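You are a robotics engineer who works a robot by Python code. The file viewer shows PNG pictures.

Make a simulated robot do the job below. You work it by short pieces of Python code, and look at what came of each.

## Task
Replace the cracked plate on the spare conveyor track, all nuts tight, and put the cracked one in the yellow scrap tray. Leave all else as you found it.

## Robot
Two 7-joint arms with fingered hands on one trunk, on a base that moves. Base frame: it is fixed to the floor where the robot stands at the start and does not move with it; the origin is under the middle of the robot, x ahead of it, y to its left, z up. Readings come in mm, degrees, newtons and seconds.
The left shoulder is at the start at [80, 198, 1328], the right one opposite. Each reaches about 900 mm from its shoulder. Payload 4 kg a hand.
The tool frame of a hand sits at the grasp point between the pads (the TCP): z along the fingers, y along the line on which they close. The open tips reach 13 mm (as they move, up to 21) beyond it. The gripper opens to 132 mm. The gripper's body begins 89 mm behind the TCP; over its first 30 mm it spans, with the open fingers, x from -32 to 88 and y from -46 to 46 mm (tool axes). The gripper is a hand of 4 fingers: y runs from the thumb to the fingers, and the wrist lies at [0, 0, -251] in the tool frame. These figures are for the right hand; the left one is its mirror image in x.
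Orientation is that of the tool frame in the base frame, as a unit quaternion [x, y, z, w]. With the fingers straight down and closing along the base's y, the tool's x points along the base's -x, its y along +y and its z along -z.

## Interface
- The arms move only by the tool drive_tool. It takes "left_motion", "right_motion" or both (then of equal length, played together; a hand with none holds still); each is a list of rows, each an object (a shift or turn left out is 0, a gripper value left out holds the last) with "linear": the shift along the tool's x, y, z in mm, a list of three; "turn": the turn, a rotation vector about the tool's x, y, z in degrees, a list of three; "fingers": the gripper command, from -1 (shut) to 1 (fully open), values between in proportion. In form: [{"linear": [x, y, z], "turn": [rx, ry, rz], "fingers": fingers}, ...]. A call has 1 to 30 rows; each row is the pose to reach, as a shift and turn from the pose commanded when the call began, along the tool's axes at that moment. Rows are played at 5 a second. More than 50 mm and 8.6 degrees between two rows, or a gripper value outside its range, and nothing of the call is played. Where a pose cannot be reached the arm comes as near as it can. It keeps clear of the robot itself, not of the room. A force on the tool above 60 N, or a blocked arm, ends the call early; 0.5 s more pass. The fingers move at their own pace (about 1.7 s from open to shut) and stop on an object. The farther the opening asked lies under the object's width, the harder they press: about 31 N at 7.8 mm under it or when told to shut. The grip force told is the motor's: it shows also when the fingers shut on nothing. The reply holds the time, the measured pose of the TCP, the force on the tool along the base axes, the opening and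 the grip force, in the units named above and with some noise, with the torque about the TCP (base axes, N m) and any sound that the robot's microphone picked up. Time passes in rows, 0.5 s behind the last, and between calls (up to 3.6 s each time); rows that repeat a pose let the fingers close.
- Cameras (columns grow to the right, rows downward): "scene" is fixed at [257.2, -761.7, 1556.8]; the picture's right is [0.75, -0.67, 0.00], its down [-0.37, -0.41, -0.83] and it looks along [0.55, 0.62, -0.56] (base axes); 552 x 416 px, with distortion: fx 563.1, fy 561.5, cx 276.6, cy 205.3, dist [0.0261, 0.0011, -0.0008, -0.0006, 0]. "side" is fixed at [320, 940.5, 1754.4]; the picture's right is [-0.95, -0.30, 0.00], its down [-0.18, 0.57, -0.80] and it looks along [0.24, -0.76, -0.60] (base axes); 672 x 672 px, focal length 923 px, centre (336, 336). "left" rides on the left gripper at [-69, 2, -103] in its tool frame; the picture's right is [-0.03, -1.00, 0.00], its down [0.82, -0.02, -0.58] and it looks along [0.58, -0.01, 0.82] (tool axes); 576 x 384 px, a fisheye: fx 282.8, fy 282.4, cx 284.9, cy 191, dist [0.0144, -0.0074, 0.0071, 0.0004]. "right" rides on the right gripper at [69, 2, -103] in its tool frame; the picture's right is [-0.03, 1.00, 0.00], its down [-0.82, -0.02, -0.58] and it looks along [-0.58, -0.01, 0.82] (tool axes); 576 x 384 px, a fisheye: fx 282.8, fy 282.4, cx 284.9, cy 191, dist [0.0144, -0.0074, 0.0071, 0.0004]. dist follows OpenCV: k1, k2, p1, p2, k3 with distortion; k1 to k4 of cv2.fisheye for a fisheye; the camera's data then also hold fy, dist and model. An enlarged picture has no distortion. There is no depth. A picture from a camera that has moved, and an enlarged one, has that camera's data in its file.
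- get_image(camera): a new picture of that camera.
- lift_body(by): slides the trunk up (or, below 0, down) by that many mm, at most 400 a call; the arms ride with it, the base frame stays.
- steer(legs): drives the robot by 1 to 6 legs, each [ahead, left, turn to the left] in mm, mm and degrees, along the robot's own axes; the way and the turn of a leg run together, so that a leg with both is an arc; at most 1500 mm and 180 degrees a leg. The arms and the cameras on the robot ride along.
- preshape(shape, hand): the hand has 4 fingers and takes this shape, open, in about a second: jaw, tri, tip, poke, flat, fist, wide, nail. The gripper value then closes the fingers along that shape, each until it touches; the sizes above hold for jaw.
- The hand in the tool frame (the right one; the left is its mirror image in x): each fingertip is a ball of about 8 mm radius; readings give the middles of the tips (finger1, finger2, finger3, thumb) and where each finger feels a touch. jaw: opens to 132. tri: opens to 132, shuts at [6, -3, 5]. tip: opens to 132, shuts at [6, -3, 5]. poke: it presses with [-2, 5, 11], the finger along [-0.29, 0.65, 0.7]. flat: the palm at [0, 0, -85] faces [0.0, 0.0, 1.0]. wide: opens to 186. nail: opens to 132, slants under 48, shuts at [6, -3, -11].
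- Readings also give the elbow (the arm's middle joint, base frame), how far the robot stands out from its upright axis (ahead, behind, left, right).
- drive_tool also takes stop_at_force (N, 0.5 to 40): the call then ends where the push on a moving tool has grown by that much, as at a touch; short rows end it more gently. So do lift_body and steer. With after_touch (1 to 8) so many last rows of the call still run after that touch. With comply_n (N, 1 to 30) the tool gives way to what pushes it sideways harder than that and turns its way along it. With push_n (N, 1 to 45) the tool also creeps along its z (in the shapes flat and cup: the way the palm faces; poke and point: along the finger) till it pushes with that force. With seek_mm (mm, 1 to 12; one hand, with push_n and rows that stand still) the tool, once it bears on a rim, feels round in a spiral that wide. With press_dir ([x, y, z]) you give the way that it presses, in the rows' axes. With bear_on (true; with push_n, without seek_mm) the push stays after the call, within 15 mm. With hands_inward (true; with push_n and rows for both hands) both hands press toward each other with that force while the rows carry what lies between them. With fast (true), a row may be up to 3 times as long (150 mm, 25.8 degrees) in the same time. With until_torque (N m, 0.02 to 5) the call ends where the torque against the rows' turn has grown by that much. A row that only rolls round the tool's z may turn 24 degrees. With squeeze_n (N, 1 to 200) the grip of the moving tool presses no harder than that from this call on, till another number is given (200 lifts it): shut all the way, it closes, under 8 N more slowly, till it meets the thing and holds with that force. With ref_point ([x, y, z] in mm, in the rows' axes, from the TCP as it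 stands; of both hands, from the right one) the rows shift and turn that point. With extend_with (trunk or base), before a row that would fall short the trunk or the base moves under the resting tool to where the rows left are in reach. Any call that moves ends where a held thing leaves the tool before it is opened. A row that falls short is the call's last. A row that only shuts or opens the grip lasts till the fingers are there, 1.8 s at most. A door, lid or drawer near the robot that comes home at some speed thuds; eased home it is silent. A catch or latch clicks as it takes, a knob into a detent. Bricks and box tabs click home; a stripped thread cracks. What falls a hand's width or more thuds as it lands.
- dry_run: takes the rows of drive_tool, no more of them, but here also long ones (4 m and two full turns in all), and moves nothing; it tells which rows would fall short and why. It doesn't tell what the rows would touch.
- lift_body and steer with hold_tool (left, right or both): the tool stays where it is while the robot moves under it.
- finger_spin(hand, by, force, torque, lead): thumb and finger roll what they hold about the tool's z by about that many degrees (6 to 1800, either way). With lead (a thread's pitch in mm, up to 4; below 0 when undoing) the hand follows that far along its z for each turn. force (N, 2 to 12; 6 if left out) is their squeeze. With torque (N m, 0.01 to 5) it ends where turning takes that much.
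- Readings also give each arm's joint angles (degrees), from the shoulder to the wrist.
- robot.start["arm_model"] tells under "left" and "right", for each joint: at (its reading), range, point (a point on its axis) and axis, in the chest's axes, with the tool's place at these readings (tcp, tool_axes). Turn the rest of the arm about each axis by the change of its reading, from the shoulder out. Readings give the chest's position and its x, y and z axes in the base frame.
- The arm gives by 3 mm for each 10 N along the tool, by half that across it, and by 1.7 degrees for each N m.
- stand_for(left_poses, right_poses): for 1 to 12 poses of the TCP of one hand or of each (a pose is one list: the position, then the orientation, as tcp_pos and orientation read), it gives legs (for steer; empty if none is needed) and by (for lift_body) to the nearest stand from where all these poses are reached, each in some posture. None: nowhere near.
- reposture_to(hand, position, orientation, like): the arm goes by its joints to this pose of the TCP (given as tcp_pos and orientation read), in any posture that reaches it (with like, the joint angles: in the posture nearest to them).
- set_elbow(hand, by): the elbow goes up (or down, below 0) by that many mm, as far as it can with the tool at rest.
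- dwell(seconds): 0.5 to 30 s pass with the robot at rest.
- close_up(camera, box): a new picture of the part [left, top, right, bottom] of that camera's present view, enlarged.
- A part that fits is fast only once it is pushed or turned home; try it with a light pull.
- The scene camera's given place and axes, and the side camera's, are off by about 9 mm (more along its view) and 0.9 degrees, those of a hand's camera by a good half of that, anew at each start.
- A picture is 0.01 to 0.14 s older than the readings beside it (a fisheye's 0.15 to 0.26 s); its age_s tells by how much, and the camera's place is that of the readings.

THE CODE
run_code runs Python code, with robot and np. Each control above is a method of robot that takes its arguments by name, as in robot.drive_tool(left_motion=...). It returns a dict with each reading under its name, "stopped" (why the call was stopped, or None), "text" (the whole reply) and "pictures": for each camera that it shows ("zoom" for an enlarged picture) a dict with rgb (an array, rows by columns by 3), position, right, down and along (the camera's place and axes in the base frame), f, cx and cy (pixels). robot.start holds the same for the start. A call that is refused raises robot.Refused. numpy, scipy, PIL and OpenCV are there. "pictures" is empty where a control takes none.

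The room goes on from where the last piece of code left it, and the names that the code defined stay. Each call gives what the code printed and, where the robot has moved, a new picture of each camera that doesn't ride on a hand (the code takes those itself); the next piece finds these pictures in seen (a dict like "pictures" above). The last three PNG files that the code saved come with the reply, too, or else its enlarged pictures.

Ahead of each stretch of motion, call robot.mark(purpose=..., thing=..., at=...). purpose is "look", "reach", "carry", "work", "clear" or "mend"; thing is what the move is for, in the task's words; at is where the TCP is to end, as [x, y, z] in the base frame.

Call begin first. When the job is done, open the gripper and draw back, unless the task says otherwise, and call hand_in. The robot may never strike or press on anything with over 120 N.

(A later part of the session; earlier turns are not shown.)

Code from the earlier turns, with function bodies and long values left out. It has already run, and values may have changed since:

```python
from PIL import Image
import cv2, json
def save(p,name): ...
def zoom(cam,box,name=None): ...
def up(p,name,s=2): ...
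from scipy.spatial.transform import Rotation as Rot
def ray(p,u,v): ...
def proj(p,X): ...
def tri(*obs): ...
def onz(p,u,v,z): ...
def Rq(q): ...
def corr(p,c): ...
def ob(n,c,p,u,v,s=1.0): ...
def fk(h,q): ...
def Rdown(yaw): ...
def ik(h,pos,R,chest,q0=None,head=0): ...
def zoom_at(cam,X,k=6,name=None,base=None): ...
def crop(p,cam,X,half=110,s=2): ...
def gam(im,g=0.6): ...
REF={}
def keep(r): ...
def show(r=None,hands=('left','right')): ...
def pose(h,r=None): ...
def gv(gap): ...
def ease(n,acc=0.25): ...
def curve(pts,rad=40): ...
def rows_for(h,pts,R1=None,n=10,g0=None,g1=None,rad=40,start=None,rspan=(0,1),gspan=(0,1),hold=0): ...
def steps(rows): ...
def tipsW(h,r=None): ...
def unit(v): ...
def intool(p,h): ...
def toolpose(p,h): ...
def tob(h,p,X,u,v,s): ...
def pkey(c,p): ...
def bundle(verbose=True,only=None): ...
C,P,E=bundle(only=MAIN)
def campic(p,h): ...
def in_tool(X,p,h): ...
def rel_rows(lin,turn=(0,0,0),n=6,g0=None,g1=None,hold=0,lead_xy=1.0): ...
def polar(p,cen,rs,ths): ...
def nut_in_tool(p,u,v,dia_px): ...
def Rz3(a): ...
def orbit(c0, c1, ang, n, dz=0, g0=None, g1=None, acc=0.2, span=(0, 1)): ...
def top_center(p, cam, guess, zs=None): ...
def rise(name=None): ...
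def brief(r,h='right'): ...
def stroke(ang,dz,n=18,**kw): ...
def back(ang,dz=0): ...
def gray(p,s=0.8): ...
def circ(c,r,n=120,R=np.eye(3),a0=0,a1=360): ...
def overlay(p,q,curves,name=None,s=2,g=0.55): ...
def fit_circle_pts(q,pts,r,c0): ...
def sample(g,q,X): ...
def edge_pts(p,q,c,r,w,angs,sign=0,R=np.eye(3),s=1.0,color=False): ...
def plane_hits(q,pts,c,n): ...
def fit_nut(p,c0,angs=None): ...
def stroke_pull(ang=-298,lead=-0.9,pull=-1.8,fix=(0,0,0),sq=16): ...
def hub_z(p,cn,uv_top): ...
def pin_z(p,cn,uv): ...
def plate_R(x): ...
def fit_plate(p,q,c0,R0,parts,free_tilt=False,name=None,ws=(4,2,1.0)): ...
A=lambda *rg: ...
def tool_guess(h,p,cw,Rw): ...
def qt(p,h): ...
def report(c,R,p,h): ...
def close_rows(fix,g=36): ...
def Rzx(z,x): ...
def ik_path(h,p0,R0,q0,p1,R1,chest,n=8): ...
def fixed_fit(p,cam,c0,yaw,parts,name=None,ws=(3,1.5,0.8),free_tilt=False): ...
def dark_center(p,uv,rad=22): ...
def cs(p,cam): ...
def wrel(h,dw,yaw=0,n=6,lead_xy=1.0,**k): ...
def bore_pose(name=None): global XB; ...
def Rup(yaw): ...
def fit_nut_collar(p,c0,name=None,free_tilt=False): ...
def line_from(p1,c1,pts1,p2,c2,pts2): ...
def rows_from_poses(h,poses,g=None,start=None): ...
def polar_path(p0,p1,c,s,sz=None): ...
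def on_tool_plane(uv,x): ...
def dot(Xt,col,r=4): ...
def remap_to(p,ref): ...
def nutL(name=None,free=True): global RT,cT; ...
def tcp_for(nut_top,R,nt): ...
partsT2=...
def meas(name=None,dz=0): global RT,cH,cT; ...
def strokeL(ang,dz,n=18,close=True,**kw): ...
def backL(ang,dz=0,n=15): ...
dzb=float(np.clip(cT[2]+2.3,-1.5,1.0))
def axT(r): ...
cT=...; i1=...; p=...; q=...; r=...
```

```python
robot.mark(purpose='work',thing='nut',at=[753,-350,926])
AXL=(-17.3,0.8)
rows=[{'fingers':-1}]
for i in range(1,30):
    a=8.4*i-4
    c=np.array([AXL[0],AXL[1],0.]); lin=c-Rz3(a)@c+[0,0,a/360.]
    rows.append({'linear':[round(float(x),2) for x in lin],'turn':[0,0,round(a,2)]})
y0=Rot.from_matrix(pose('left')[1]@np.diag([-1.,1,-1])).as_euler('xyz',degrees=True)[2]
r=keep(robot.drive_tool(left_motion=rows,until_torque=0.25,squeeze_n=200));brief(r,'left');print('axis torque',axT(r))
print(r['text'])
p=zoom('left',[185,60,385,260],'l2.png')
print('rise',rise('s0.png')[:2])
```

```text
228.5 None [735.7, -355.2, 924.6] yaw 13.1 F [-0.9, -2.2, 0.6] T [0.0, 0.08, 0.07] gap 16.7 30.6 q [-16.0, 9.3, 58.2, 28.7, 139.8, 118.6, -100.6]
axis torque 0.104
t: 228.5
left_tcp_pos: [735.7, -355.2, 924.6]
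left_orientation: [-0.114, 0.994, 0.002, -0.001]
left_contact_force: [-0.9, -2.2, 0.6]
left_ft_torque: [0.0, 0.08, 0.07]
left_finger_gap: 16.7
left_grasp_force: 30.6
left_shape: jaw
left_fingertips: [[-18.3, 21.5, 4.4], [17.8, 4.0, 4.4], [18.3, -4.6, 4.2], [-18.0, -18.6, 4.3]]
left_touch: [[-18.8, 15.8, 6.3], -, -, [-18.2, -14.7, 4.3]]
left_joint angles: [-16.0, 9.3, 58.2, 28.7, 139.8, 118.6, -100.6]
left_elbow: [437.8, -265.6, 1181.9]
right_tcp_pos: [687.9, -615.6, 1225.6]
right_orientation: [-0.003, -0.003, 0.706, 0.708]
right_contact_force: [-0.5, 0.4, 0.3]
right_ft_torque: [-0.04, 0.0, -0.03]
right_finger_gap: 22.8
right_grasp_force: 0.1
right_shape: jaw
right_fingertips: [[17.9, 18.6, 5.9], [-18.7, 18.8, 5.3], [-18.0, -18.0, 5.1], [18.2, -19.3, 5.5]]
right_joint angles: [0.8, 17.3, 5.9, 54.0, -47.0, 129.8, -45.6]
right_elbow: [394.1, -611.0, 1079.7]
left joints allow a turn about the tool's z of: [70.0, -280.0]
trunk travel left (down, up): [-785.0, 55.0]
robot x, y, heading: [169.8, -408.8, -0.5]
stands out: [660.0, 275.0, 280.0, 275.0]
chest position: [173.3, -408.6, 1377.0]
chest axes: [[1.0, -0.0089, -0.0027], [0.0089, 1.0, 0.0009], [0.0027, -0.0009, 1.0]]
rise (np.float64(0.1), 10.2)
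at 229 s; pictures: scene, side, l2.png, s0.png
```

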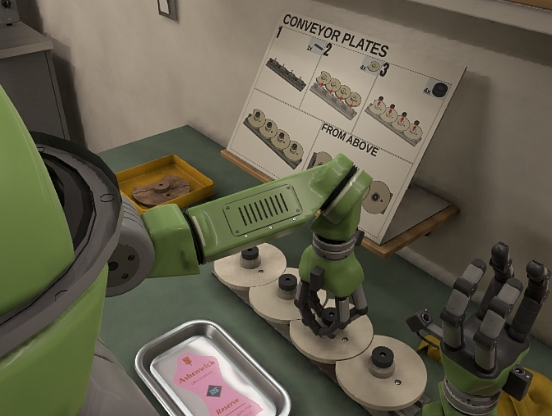

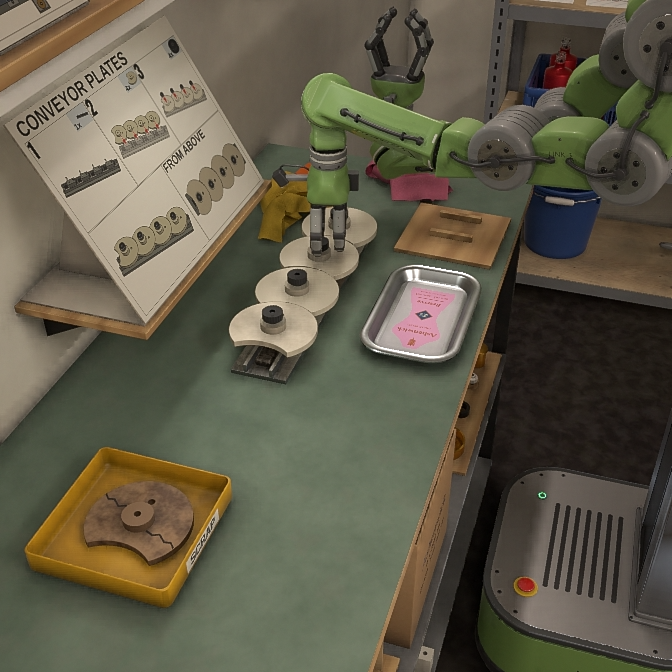

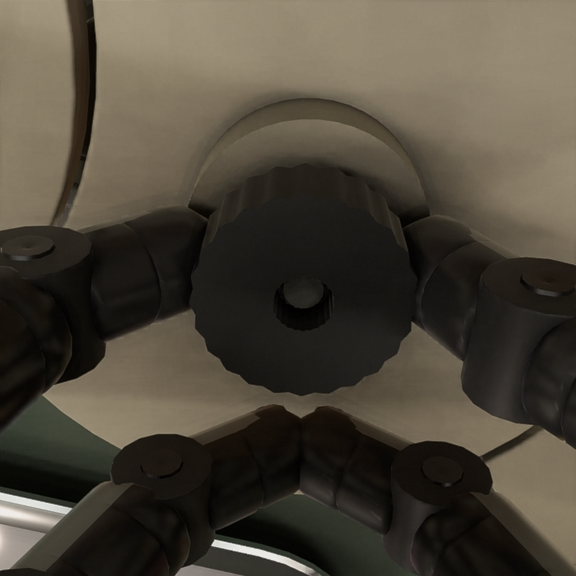

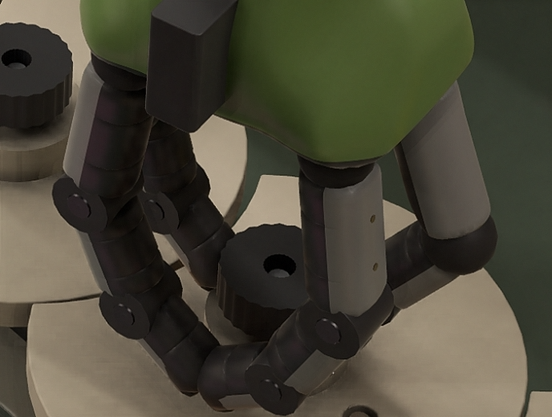

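```python
def knurl(name=None,c0=None):
    pl,Rl=pose('left')
    p=zoom('left',[215,90,365,240]); q=qt(p,'left')
    c,R,i1=fit_plate(p,q,c0 if c0 is not None else [-17.5,0.7,-3.5],Rl.T,partsT2,name=name,ws=(2,1.2,0.8))
    Rt=np.eye(3)
    out=[]
    for dzz,angs in [(0,np.arange(-70,71,1.)),(12,np.arange(125,236,1.))]:
        cc=c+[0,0,dzz]
        pts,stg=edge_pts(p,q,cc,16.1,0.8,angs,R=Rt)
        D=np.array([ray(q,float(u),float(v))[1] for u,v in pts]);o=q['position']
        X=o+D*((cc[2]-o[2])/D[:,2])[:,None]-cc
        a=np.arctan2(X[:,1],X[:,0]);rr=np.hypot(X[:,0],X[:,1]);rr-=np.polyval(np.polyfit(np.unwrap(a),rr,2),np.unwrap(a))
        best=max(range(18,32),key=lambda n:abs((rr*np.exp(1j*n*a)).sum()))
        z=(rr*np.exp(1j*24*a)).mean()*2
        out.append((best,round(abs(z),2),round(np.degrees(np.angle(z))/24,1)))
    return c,out
def yawL(): return Rot.from_matrix(pose('left')[1]@np.diag([-1.,1,-1])).as_euler('xyz',degrees=True)[2]
print(knurl('l2.png'),yawL())
def turnL(ang,step=7.5,hold=2,**kw):
    n=int(np.ceil(abs(ang)/step));rows=[]
    for i in range(1,n+1):
        a=ang*i/n
        c=np.array([AXL[0],AXL[1],0.]); lin=c-Rz3(a)@c
        rows.append({'linear':[round(float(x),2) for x in lin],'turn':[0,0,round(a,2)]})
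    rows+=[dict(rows[-1]) for _ in range(hold)]
    r=keep(robot.drive_tool(left_motion=rows,**kw));brief(r,'left');print('axis torque',axT(r),r.get('left_mean force'),r.get('left_touch'),r['left_fingertips'])
    return r
robot.mark(purpose='work',thing='nut',at=[753,-350,926])
r=turnL(22.5,step=5.7,hold=0,until_torque=0.2)
print(knurl('l3.png'),yawL())
print('rise',rise('s0.png')[:2])
```

```text
(array([-16.66,   1.  ,  -3.76]), [(24, np.float64(0.26), np.float64(-0.8)), (25, np.float64(0.21), np.float64(-1.7))]) 13.085304333707217
230.0 None [734.5, -346.6, 926.4] yaw -8.9 F [-1.6, -0.6, -0.2] T [0.17, 0.03, 0.08] gap 16.8 31.2 q [-15.4, 8.3, 61.1, 25.9, 140.3, 117.5, -122.6]
axis torque 0.097 None [[-17.2, 17.8, 10.2], None, None, [-18.5, -14.8, 4.6]] [[-18.3, 21.5, 4.4], [17.8, 4.0, 4.4], [18.3, -4.6, 4.2], [-18.0, -18.6, 4.3]]
(array([-17.35,   0.81,  -3.73]), [(24, np.float64(0.25), np.float64(-1.4)), (24, np.float64(0.18), np.float64(-2.0))]) -8.945794234561141
rise (np.float64(0.7), 1.1)
at 230 s; pictures: scene, side, l2.png, l3.png, s0.png
```

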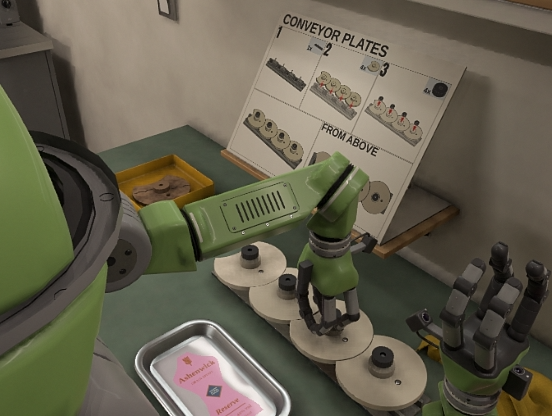

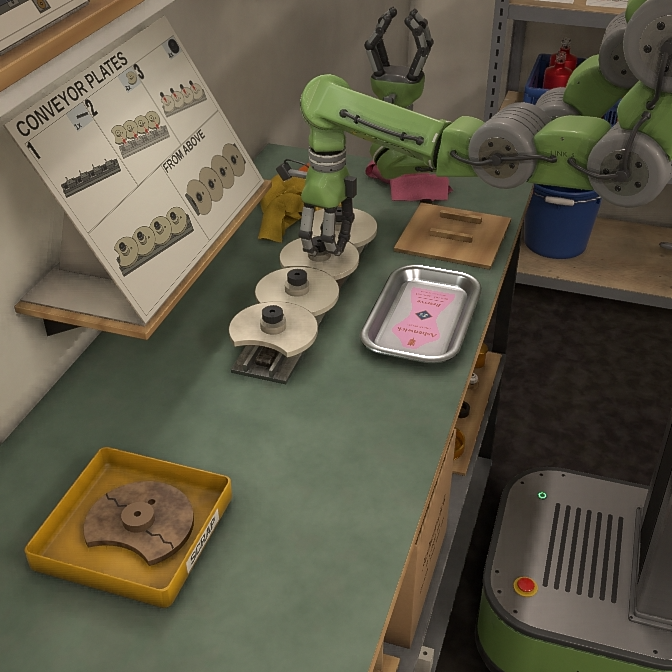

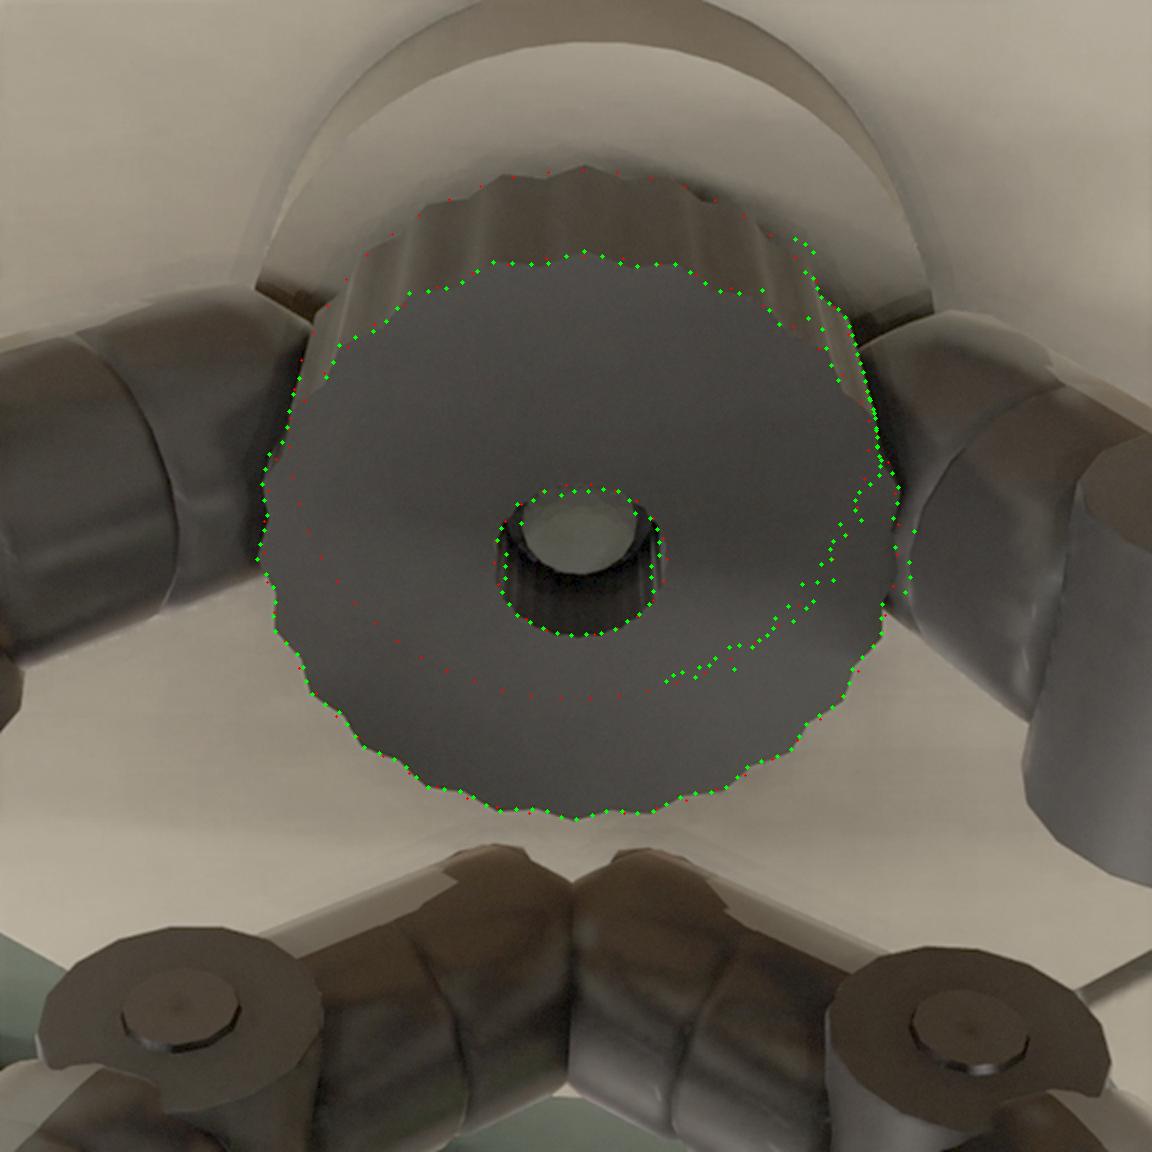

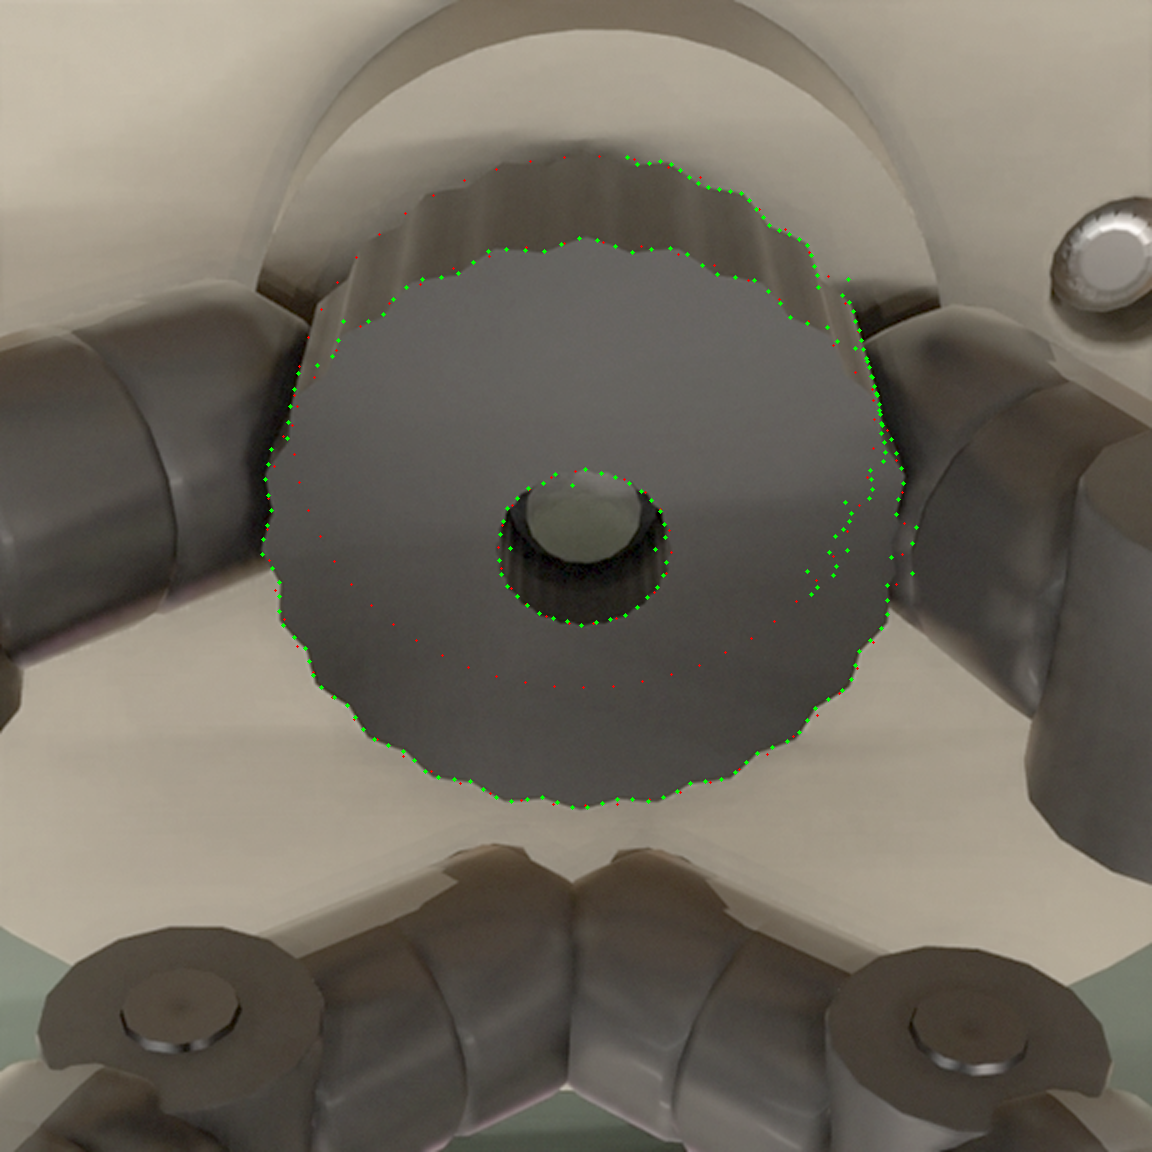

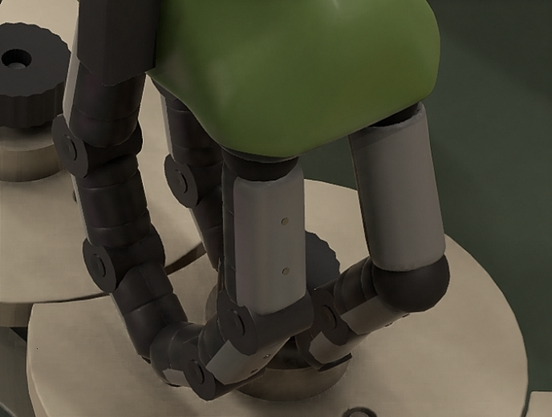

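```python
robot.mark(purpose='work',thing='nut',at=[753,-350,928])
r=keep(robot.drive_tool(left_motion=[{'linear':[0,0,-0.8],'fingers':gv(44)}]+[dict(x,linear=[x['linear'][0],x['linear'][1],round(x['linear'][2]-0.8,2)]) for x in orbit(AXL,AXL,-255,13,dz=-1.6)]+[dict(orbit(AXL,AXL,-255,13,dz=-2.4)[-1])],fast=True));brief(r,'left')
print('rise',rise('s0.png')[:2])
print(knurl('l2.png',[-17.3,0.8,-1.5]),yawL())
```

```text
234.2 None [756.5, -332.6, 929.0] yaw -114.2 F [0.4, -0.7, 0.5] T [0.01, -0.01, 0.01] gap 44.4 0.1 q [-13.2, 23.4, 24.1, 57.6, 131.0, 132.8, 120.5]
rise (np.float64(0.0), 11.0)
(array([-16.47,   0.56,   0.38]), [(24, np.float64(0.26), np.float64(-3.2)), (24, np.float64(0.23), np.float64(-3.0))]) -114.17814164759245
at 234 s; pictures: scene, side, s0.png, l2.png
```

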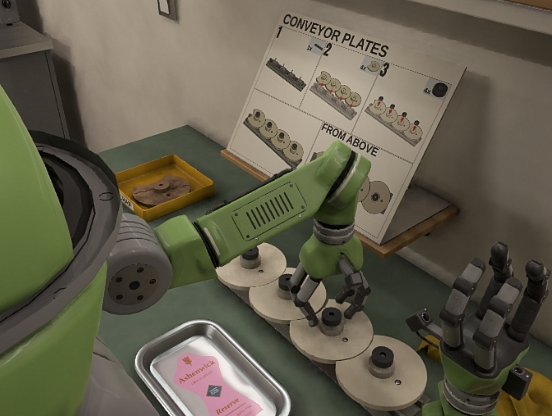

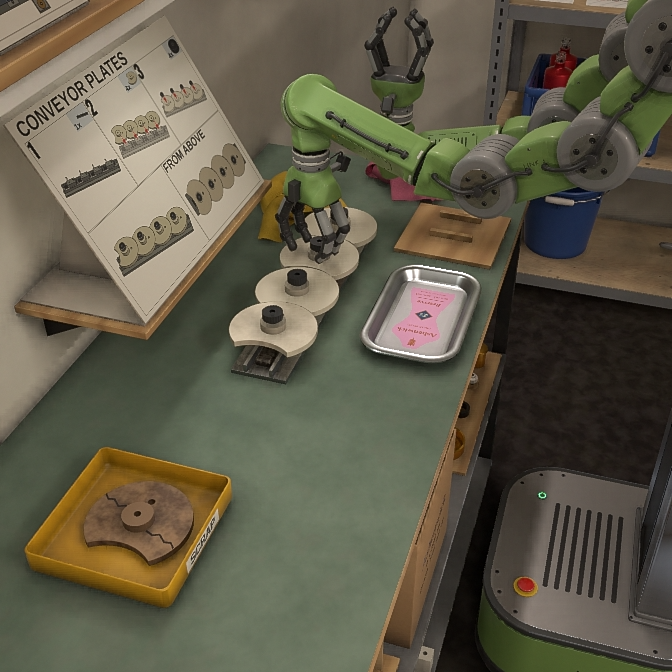

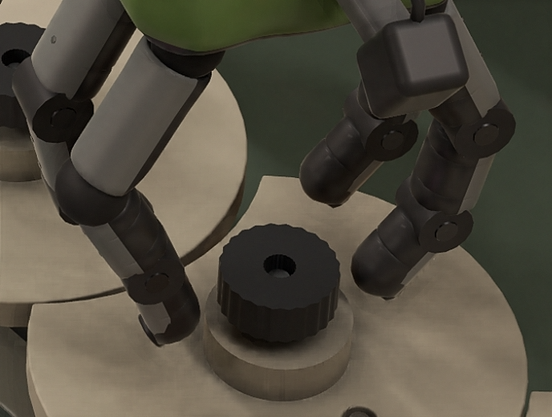

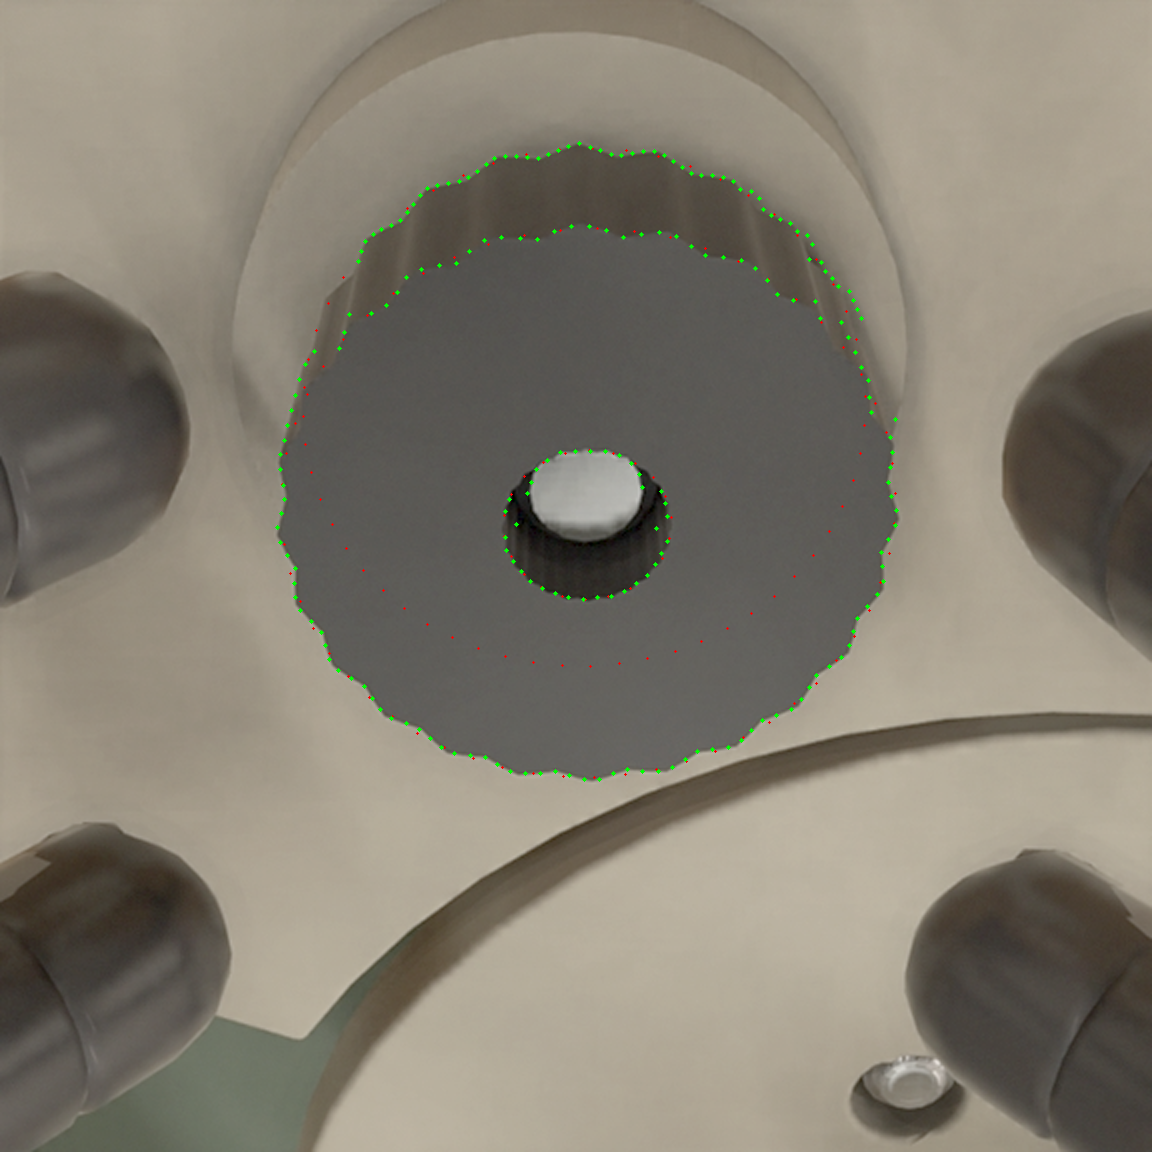

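```python
robot.mark(purpose='work',thing='nut',at=[753,-350,928])
AXL=(-17.0,0.6)
rows=[{'fingers':-1}]
for i in range(1,30):
    a=8.0*i-4
    c=np.array([AXL[0],AXL[1],0.]); lin=c-Rz3(a)@c+[0,0,a/720.]
    rows.append({'linear':[round(float(x),2) for x in lin],'turn':[0,0,round(a,2)]})
r=keep(robot.drive_tool(left_motion=rows,until_torque=0.2));brief(r,'left');print('axis torque',axT(r),r.get('left_touch'),r['left_fingertips'])
print([ (k,v) for k,v in r.items() if k not in robot.start and k not in('pictures','text')])
print(knurl('l2.png',[-17.0,0.8,-0.5]),yawL())
print('rise',rise('s0.png')[:2])
```

```text
238.9 stopped in row 17 (left hand): the torque grew by the amount asked; the commanded pose is now the measured one [763.8, -362.1, 927.3] yaw 129.1 F [-0.9, -1.0, 0.0] T [-0.01, -0.01, 0.08] gap 17.8 30.8 q [-16.0, 22.1, 36.1, 41.4, 136.9, 123.8, 12.5]
axis torque 0.059 [[-19.7, 16.5, 4.8], None, None, [-18.2, -15.0, 4.4]] [[-17.3, 20.6, 5.2], [18.3, 3.2, 3.6], [18.5, -5.2, 4.2], [-18.8, -18.1, 3.8]]
[('left_touch', [[-19.7, 16.5, 4.8], None, None, [-18.2, -15.0, 4.4]]), ("left joints allow a turn about the tool's z of", [190.0, -160.0]), ('stopped in row 17 (left hand)', 'the torque grew by the amount asked; the commanded pose is now the measured one')]
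(array([-16.88,   1.36,  -0.89]), [(24, np.float64(0.22), np.float64(-0.5)), (24, np.float64(0.29), np.float64(-0.3))]) 129.07323766999002
rise (np.float64(14.1), 1.7)
at 239 s; pictures: scene, side, l2.png, s0.png
```

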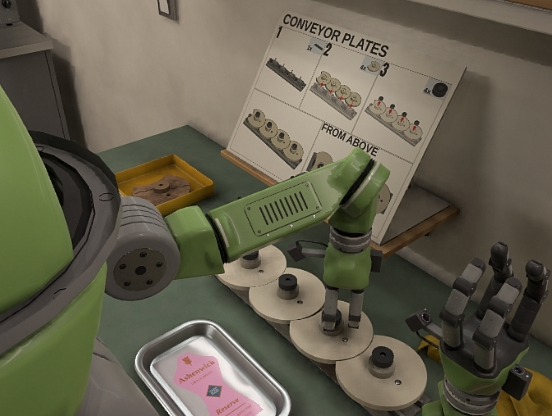

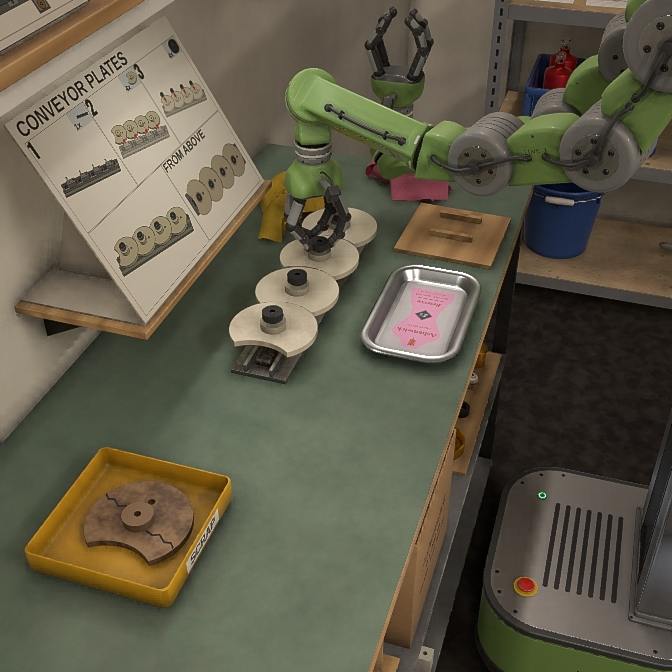

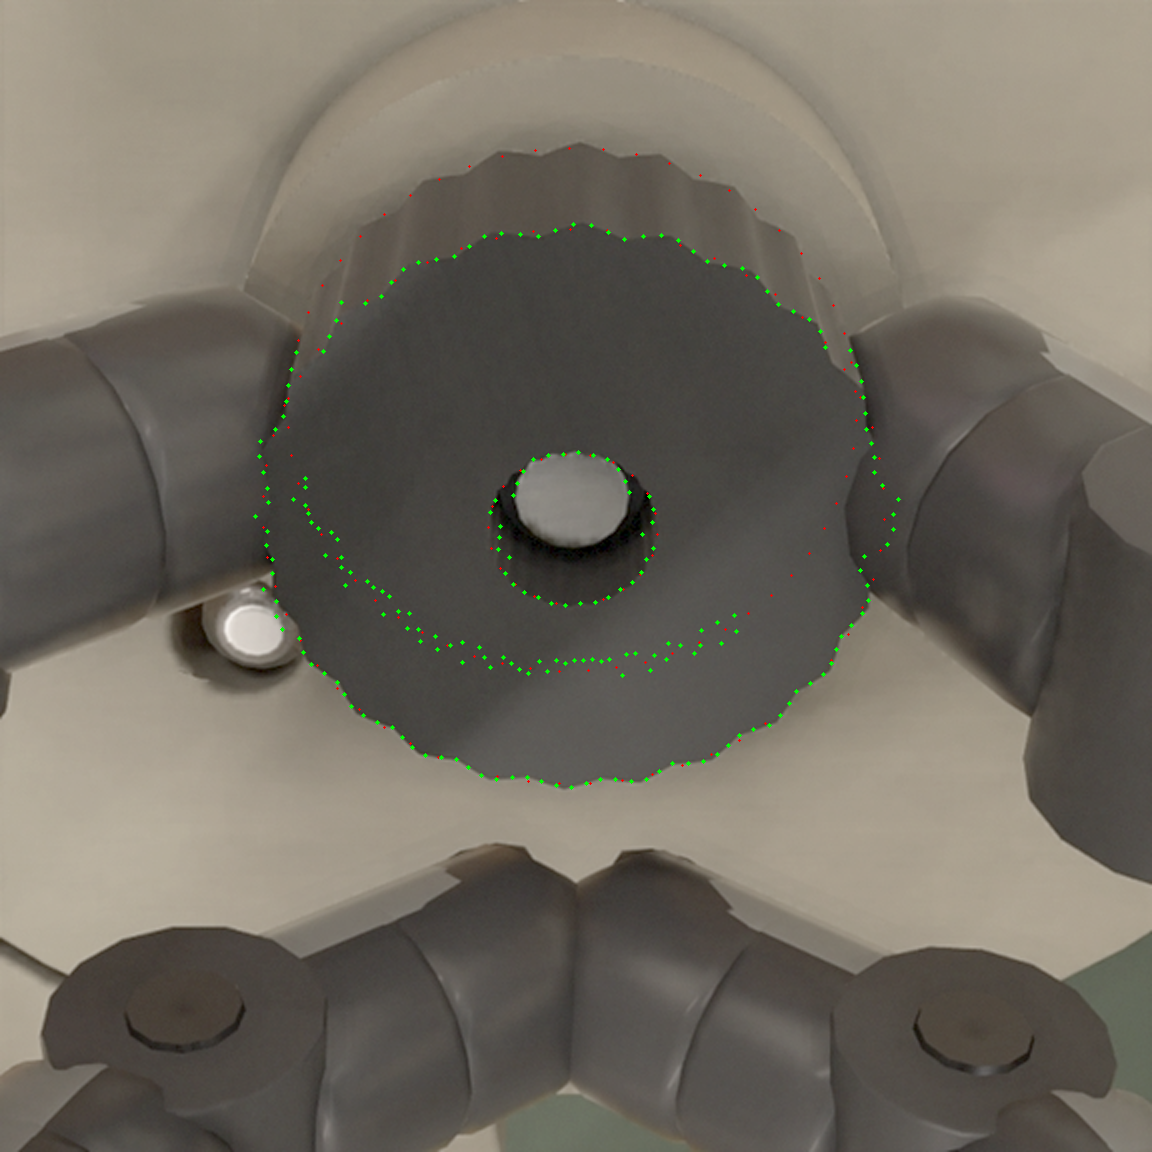

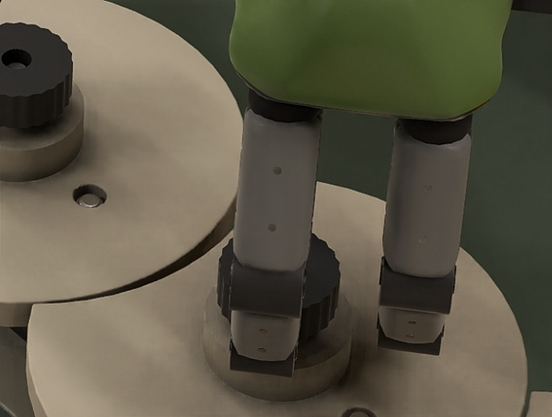

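```python
robot.mark(purpose='work',thing='nut',at=[763,-363,927])
AXL=(-17.0,1.2)
y0=yawL()
r=turnL(10,step=2.0,hold=0,until_torque=0.22)
print([ (k,v) for k,v in r.items() if k not in robot.start and k not in('pictures','text')])
print(knurl('l2.png',[-17.0,1.2,-0.8]),'turned',y0-yawL())
```

```text
241.1 None [760.5, -363.2, 927.5] yaw 119.4 F [1.8, 0.3, -0.3] T [-0.04, -0.04, 0.27] gap 17.8 31.1 q [-16.3, 21.1, 37.7, 40.8, 137.0, 123.7, 3.1]
axis torque 0.296 None [[-19.5, 15.7, 4.2], None, None, [-18.2, -13.4, 3.5]] [[-18.0, 21.1, 4.1], [18.3, 3.2, 3.6], [18.5, -5.2, 4.2], [-20.2, -18.8, 4.3]]
[('left_touch', [[-19.5, 15.7, 4.2], None, None, [-18.2, -13.4, 3.5]]), ("left joints allow a turn about the tool's z of", [180.0, -170.0])]
(array([-16.95,   1.05,  -1.18]), [(24, np.float64(0.23), np.float64(-3.9)), (24, np.float64(0.26), np.float64(-3.6))]) turned 9.643942847476538
at 241 s; pictures: scene, side, l2.png
```

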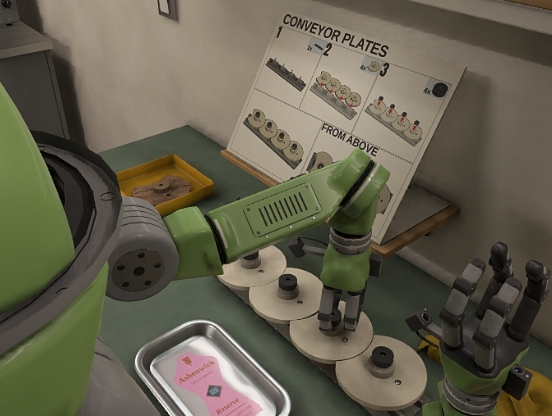

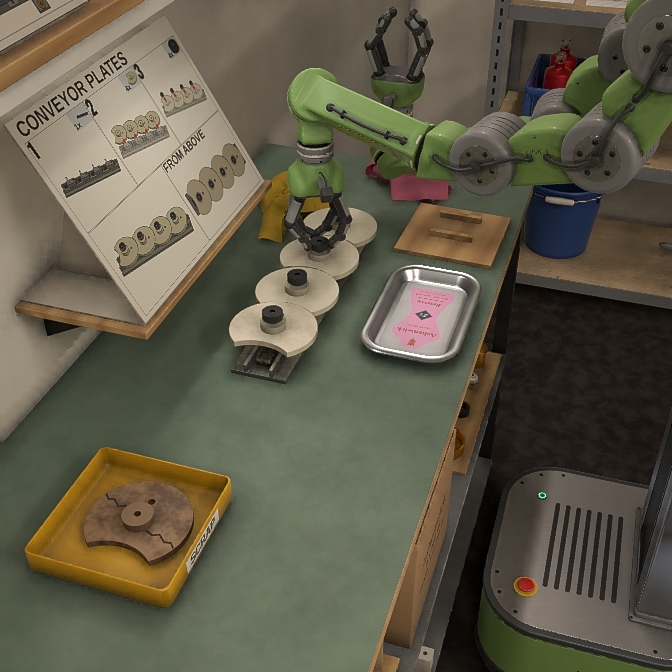

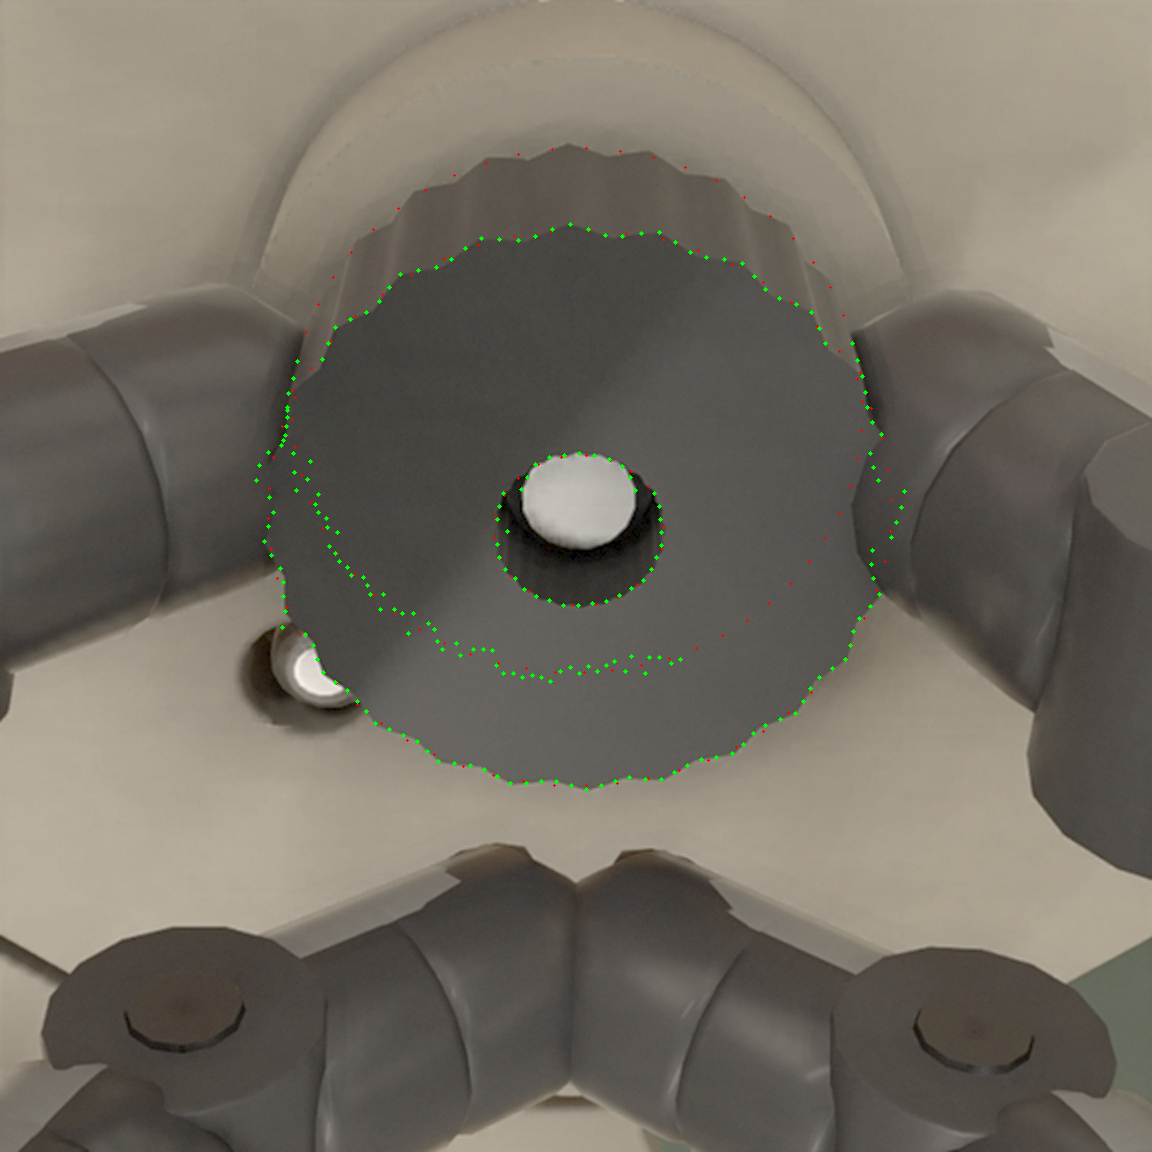

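```python
print(knurl(None,[-17.0,1.2,-0.8]),yawL())
robot.mark(purpose='clear',thing='nut',at=[760,-363,927])
r=keep(robot.drive_tool(left_motion=[{'fingers':gv(56)}]));brief(r,'left')
print([ (k,v) for k,v in r.items() if k not in robot.start and k not in('pictures','text')])
print(knurl('l2.png',[-17.0,1.2,-0.8]),yawL())
print('rise',rise('s0.png')[:2])
pl=robot.get_image(camera='left')['pictures']['left']; up(pl,'l3.png')
```

```text
(array([-16.88,   1.01,  -1.03]), [(24, np.float64(0.23), np.float64(-3.8)), (24, np.float64(0.26), np.float64(-3.8))]) 119.42929482251348
242.6 None [760.1, -362.8, 927.2] yaw 118.9 F [-1.1, 0.5, -0.5] T [0.01, -0.01, -0.03] gap 56.4 0.0 q [-16.2, 21.0, 37.7, 40.8, 137.0, 123.7, 2.6]
[('left_mean force', [0.38, 0.23, 0.16]), ('right_mean force', [0.22, -0.1, 0.05]), ("left joints allow a turn about the tool's z of", [180.0, -170.0])]
(array([-16.35,   0.9 ,  -1.73]), [(24, np.float64(0.23), np.float64(-5.3)), (24, np.float64(0.25), np.float64(-4.7))]) 118.91774760988989
rise (np.float64(-0.2), 8.8)
at 243 s; pictures: scene, side, l2.png, s0.png, l3.png
```

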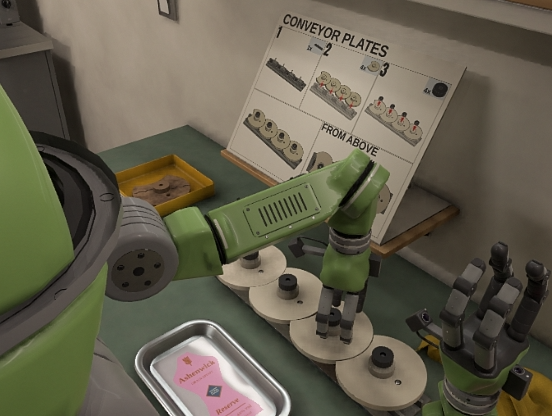

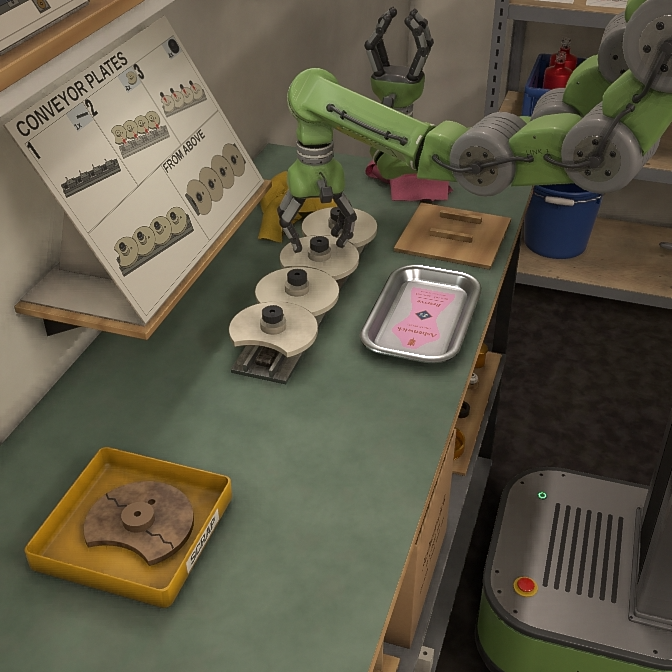

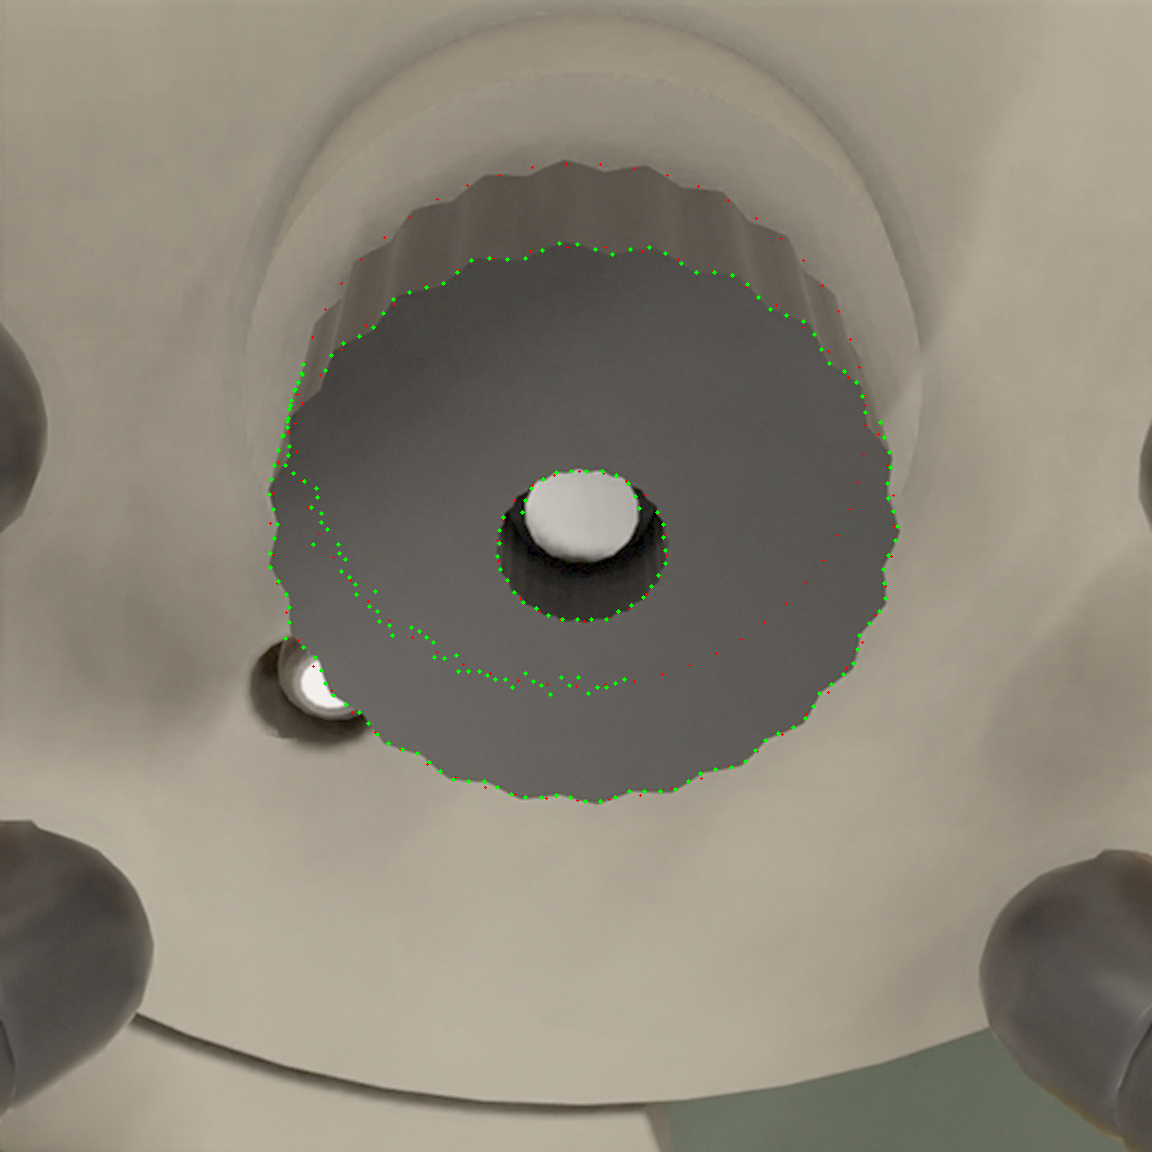

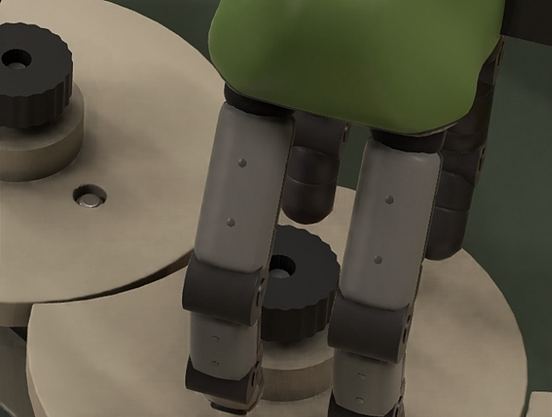

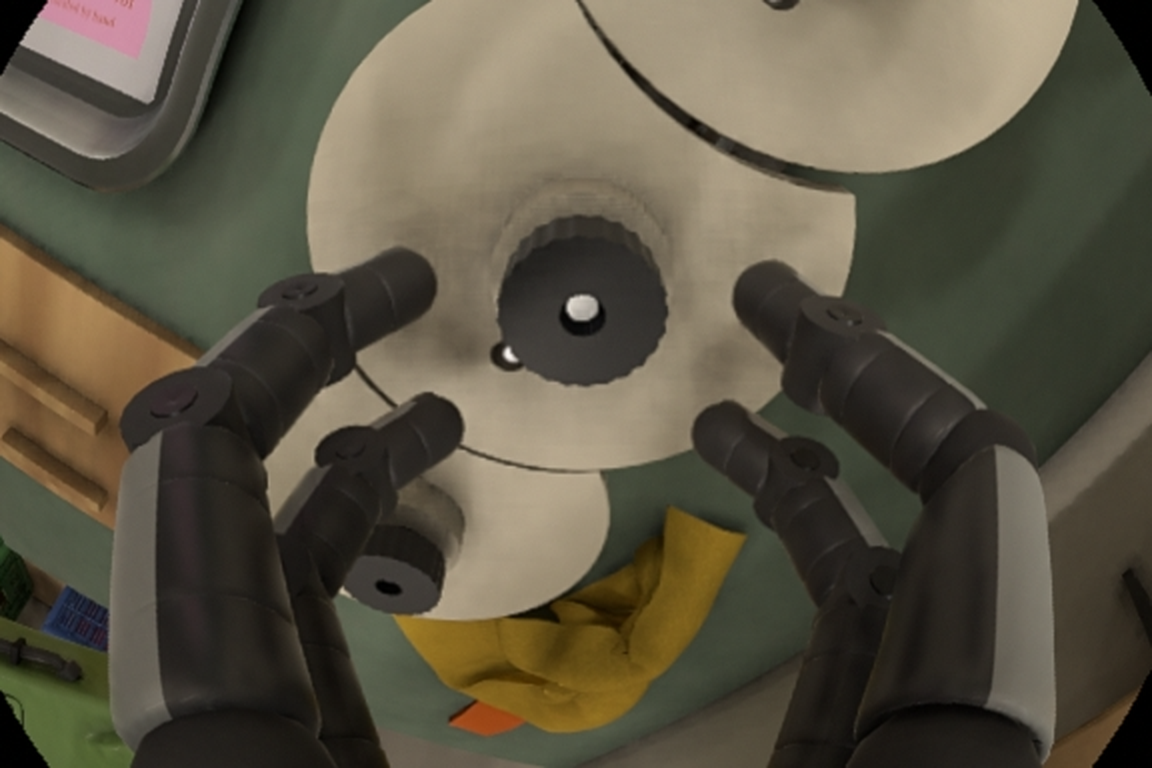

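```python
def refbox(cam,n):
    p=REF[(cam,n)];H,W=p['rgb'].shape[:2]
    if cam=='side':
        s=p['f']/923.15; x0=336-p['cx']/s; y0=336-p['cy']/s
    else:
        s=p['f']/563.1; x0=276.6-p['cx']/s; y0=205.3-p['cy']/s
    return [int(round(x0)),int(round(y0)),int(round(x0+W/s)),int(round(y0+H/s))],s
def gray(p): return cv2.cvtColor(np.asarray(p['rgb']).astype(np.uint8),cv2.COLOR_RGB2GRAY).astype(np.float32)
NOW={}
for cam in ['side','scene']:
    for n in ['N1','N2','N3','N4']:
        b,s=refbox(cam,n)
        p=zoom(cam,b);NOW[(cam,n)]=p
        print(cam,n,b,round(s,2),p['f']-REF[(cam,n)]['f'],p['cx']-REF[(cam,n)]['cx'],p['cy']-REF[(cam,n)]['cy'])
def tile(cam,name,hw=110):
    rows=[]
    for D in (REF,NOW):
        row=[]
        for n in ['N1','N2','N3','N4']:
            p=D[(cam,n)];uv=np.array(proj(corr(p,C[cam]),P[n]-[0,0,12])).ravel().round().astype(int)
            im=np.asarray(p['rgb']).astype(np.uint8);im=np.pad(im,((hw,hw),(hw,hw),(0,0)))
            row.append(im[uv[1]:uv[1]+2*hw,uv[0]:uv[0]+2*hw])
        rows.append(np.hstack(row))
    im=np.vstack(rows).astype(float);im=(255*(im/255)**0.6).astype(np.uint8)
    Image.fromarray(im).resize((int(im.shape[1]*1.6),int(im.shape[0]*1.6)),Image.LANCZOS).save(name)
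tile('side','t0.png');tile('scene','t1.png')
```

```text
side N1 [217, 263, 329, 375] 6.0 0.0 0.0 0.0
side N2 [241, 226, 353, 338] 6.0 0.0 0.0 0.0
side N3 [263, 192, 375, 304] 6.0 0.0 0.0 0.0
side N4 [283, 162, 395, 274] 6.0 0.0 0.0 0.0
scene N1 [204, 221, 296, 290] 6.0 0.0 0.0 0.0
scene N2 [241, 251, 333, 321] 5.95 0.0 0.0 0.0
scene N3 [285, 286, 377, 355] 6.01 0.0 0.0 0.0
scene N4 [336, 326, 428, 396] 5.97 0.0 0.0 0.0
at 243 s; pictures: t0.png, t1.png
```

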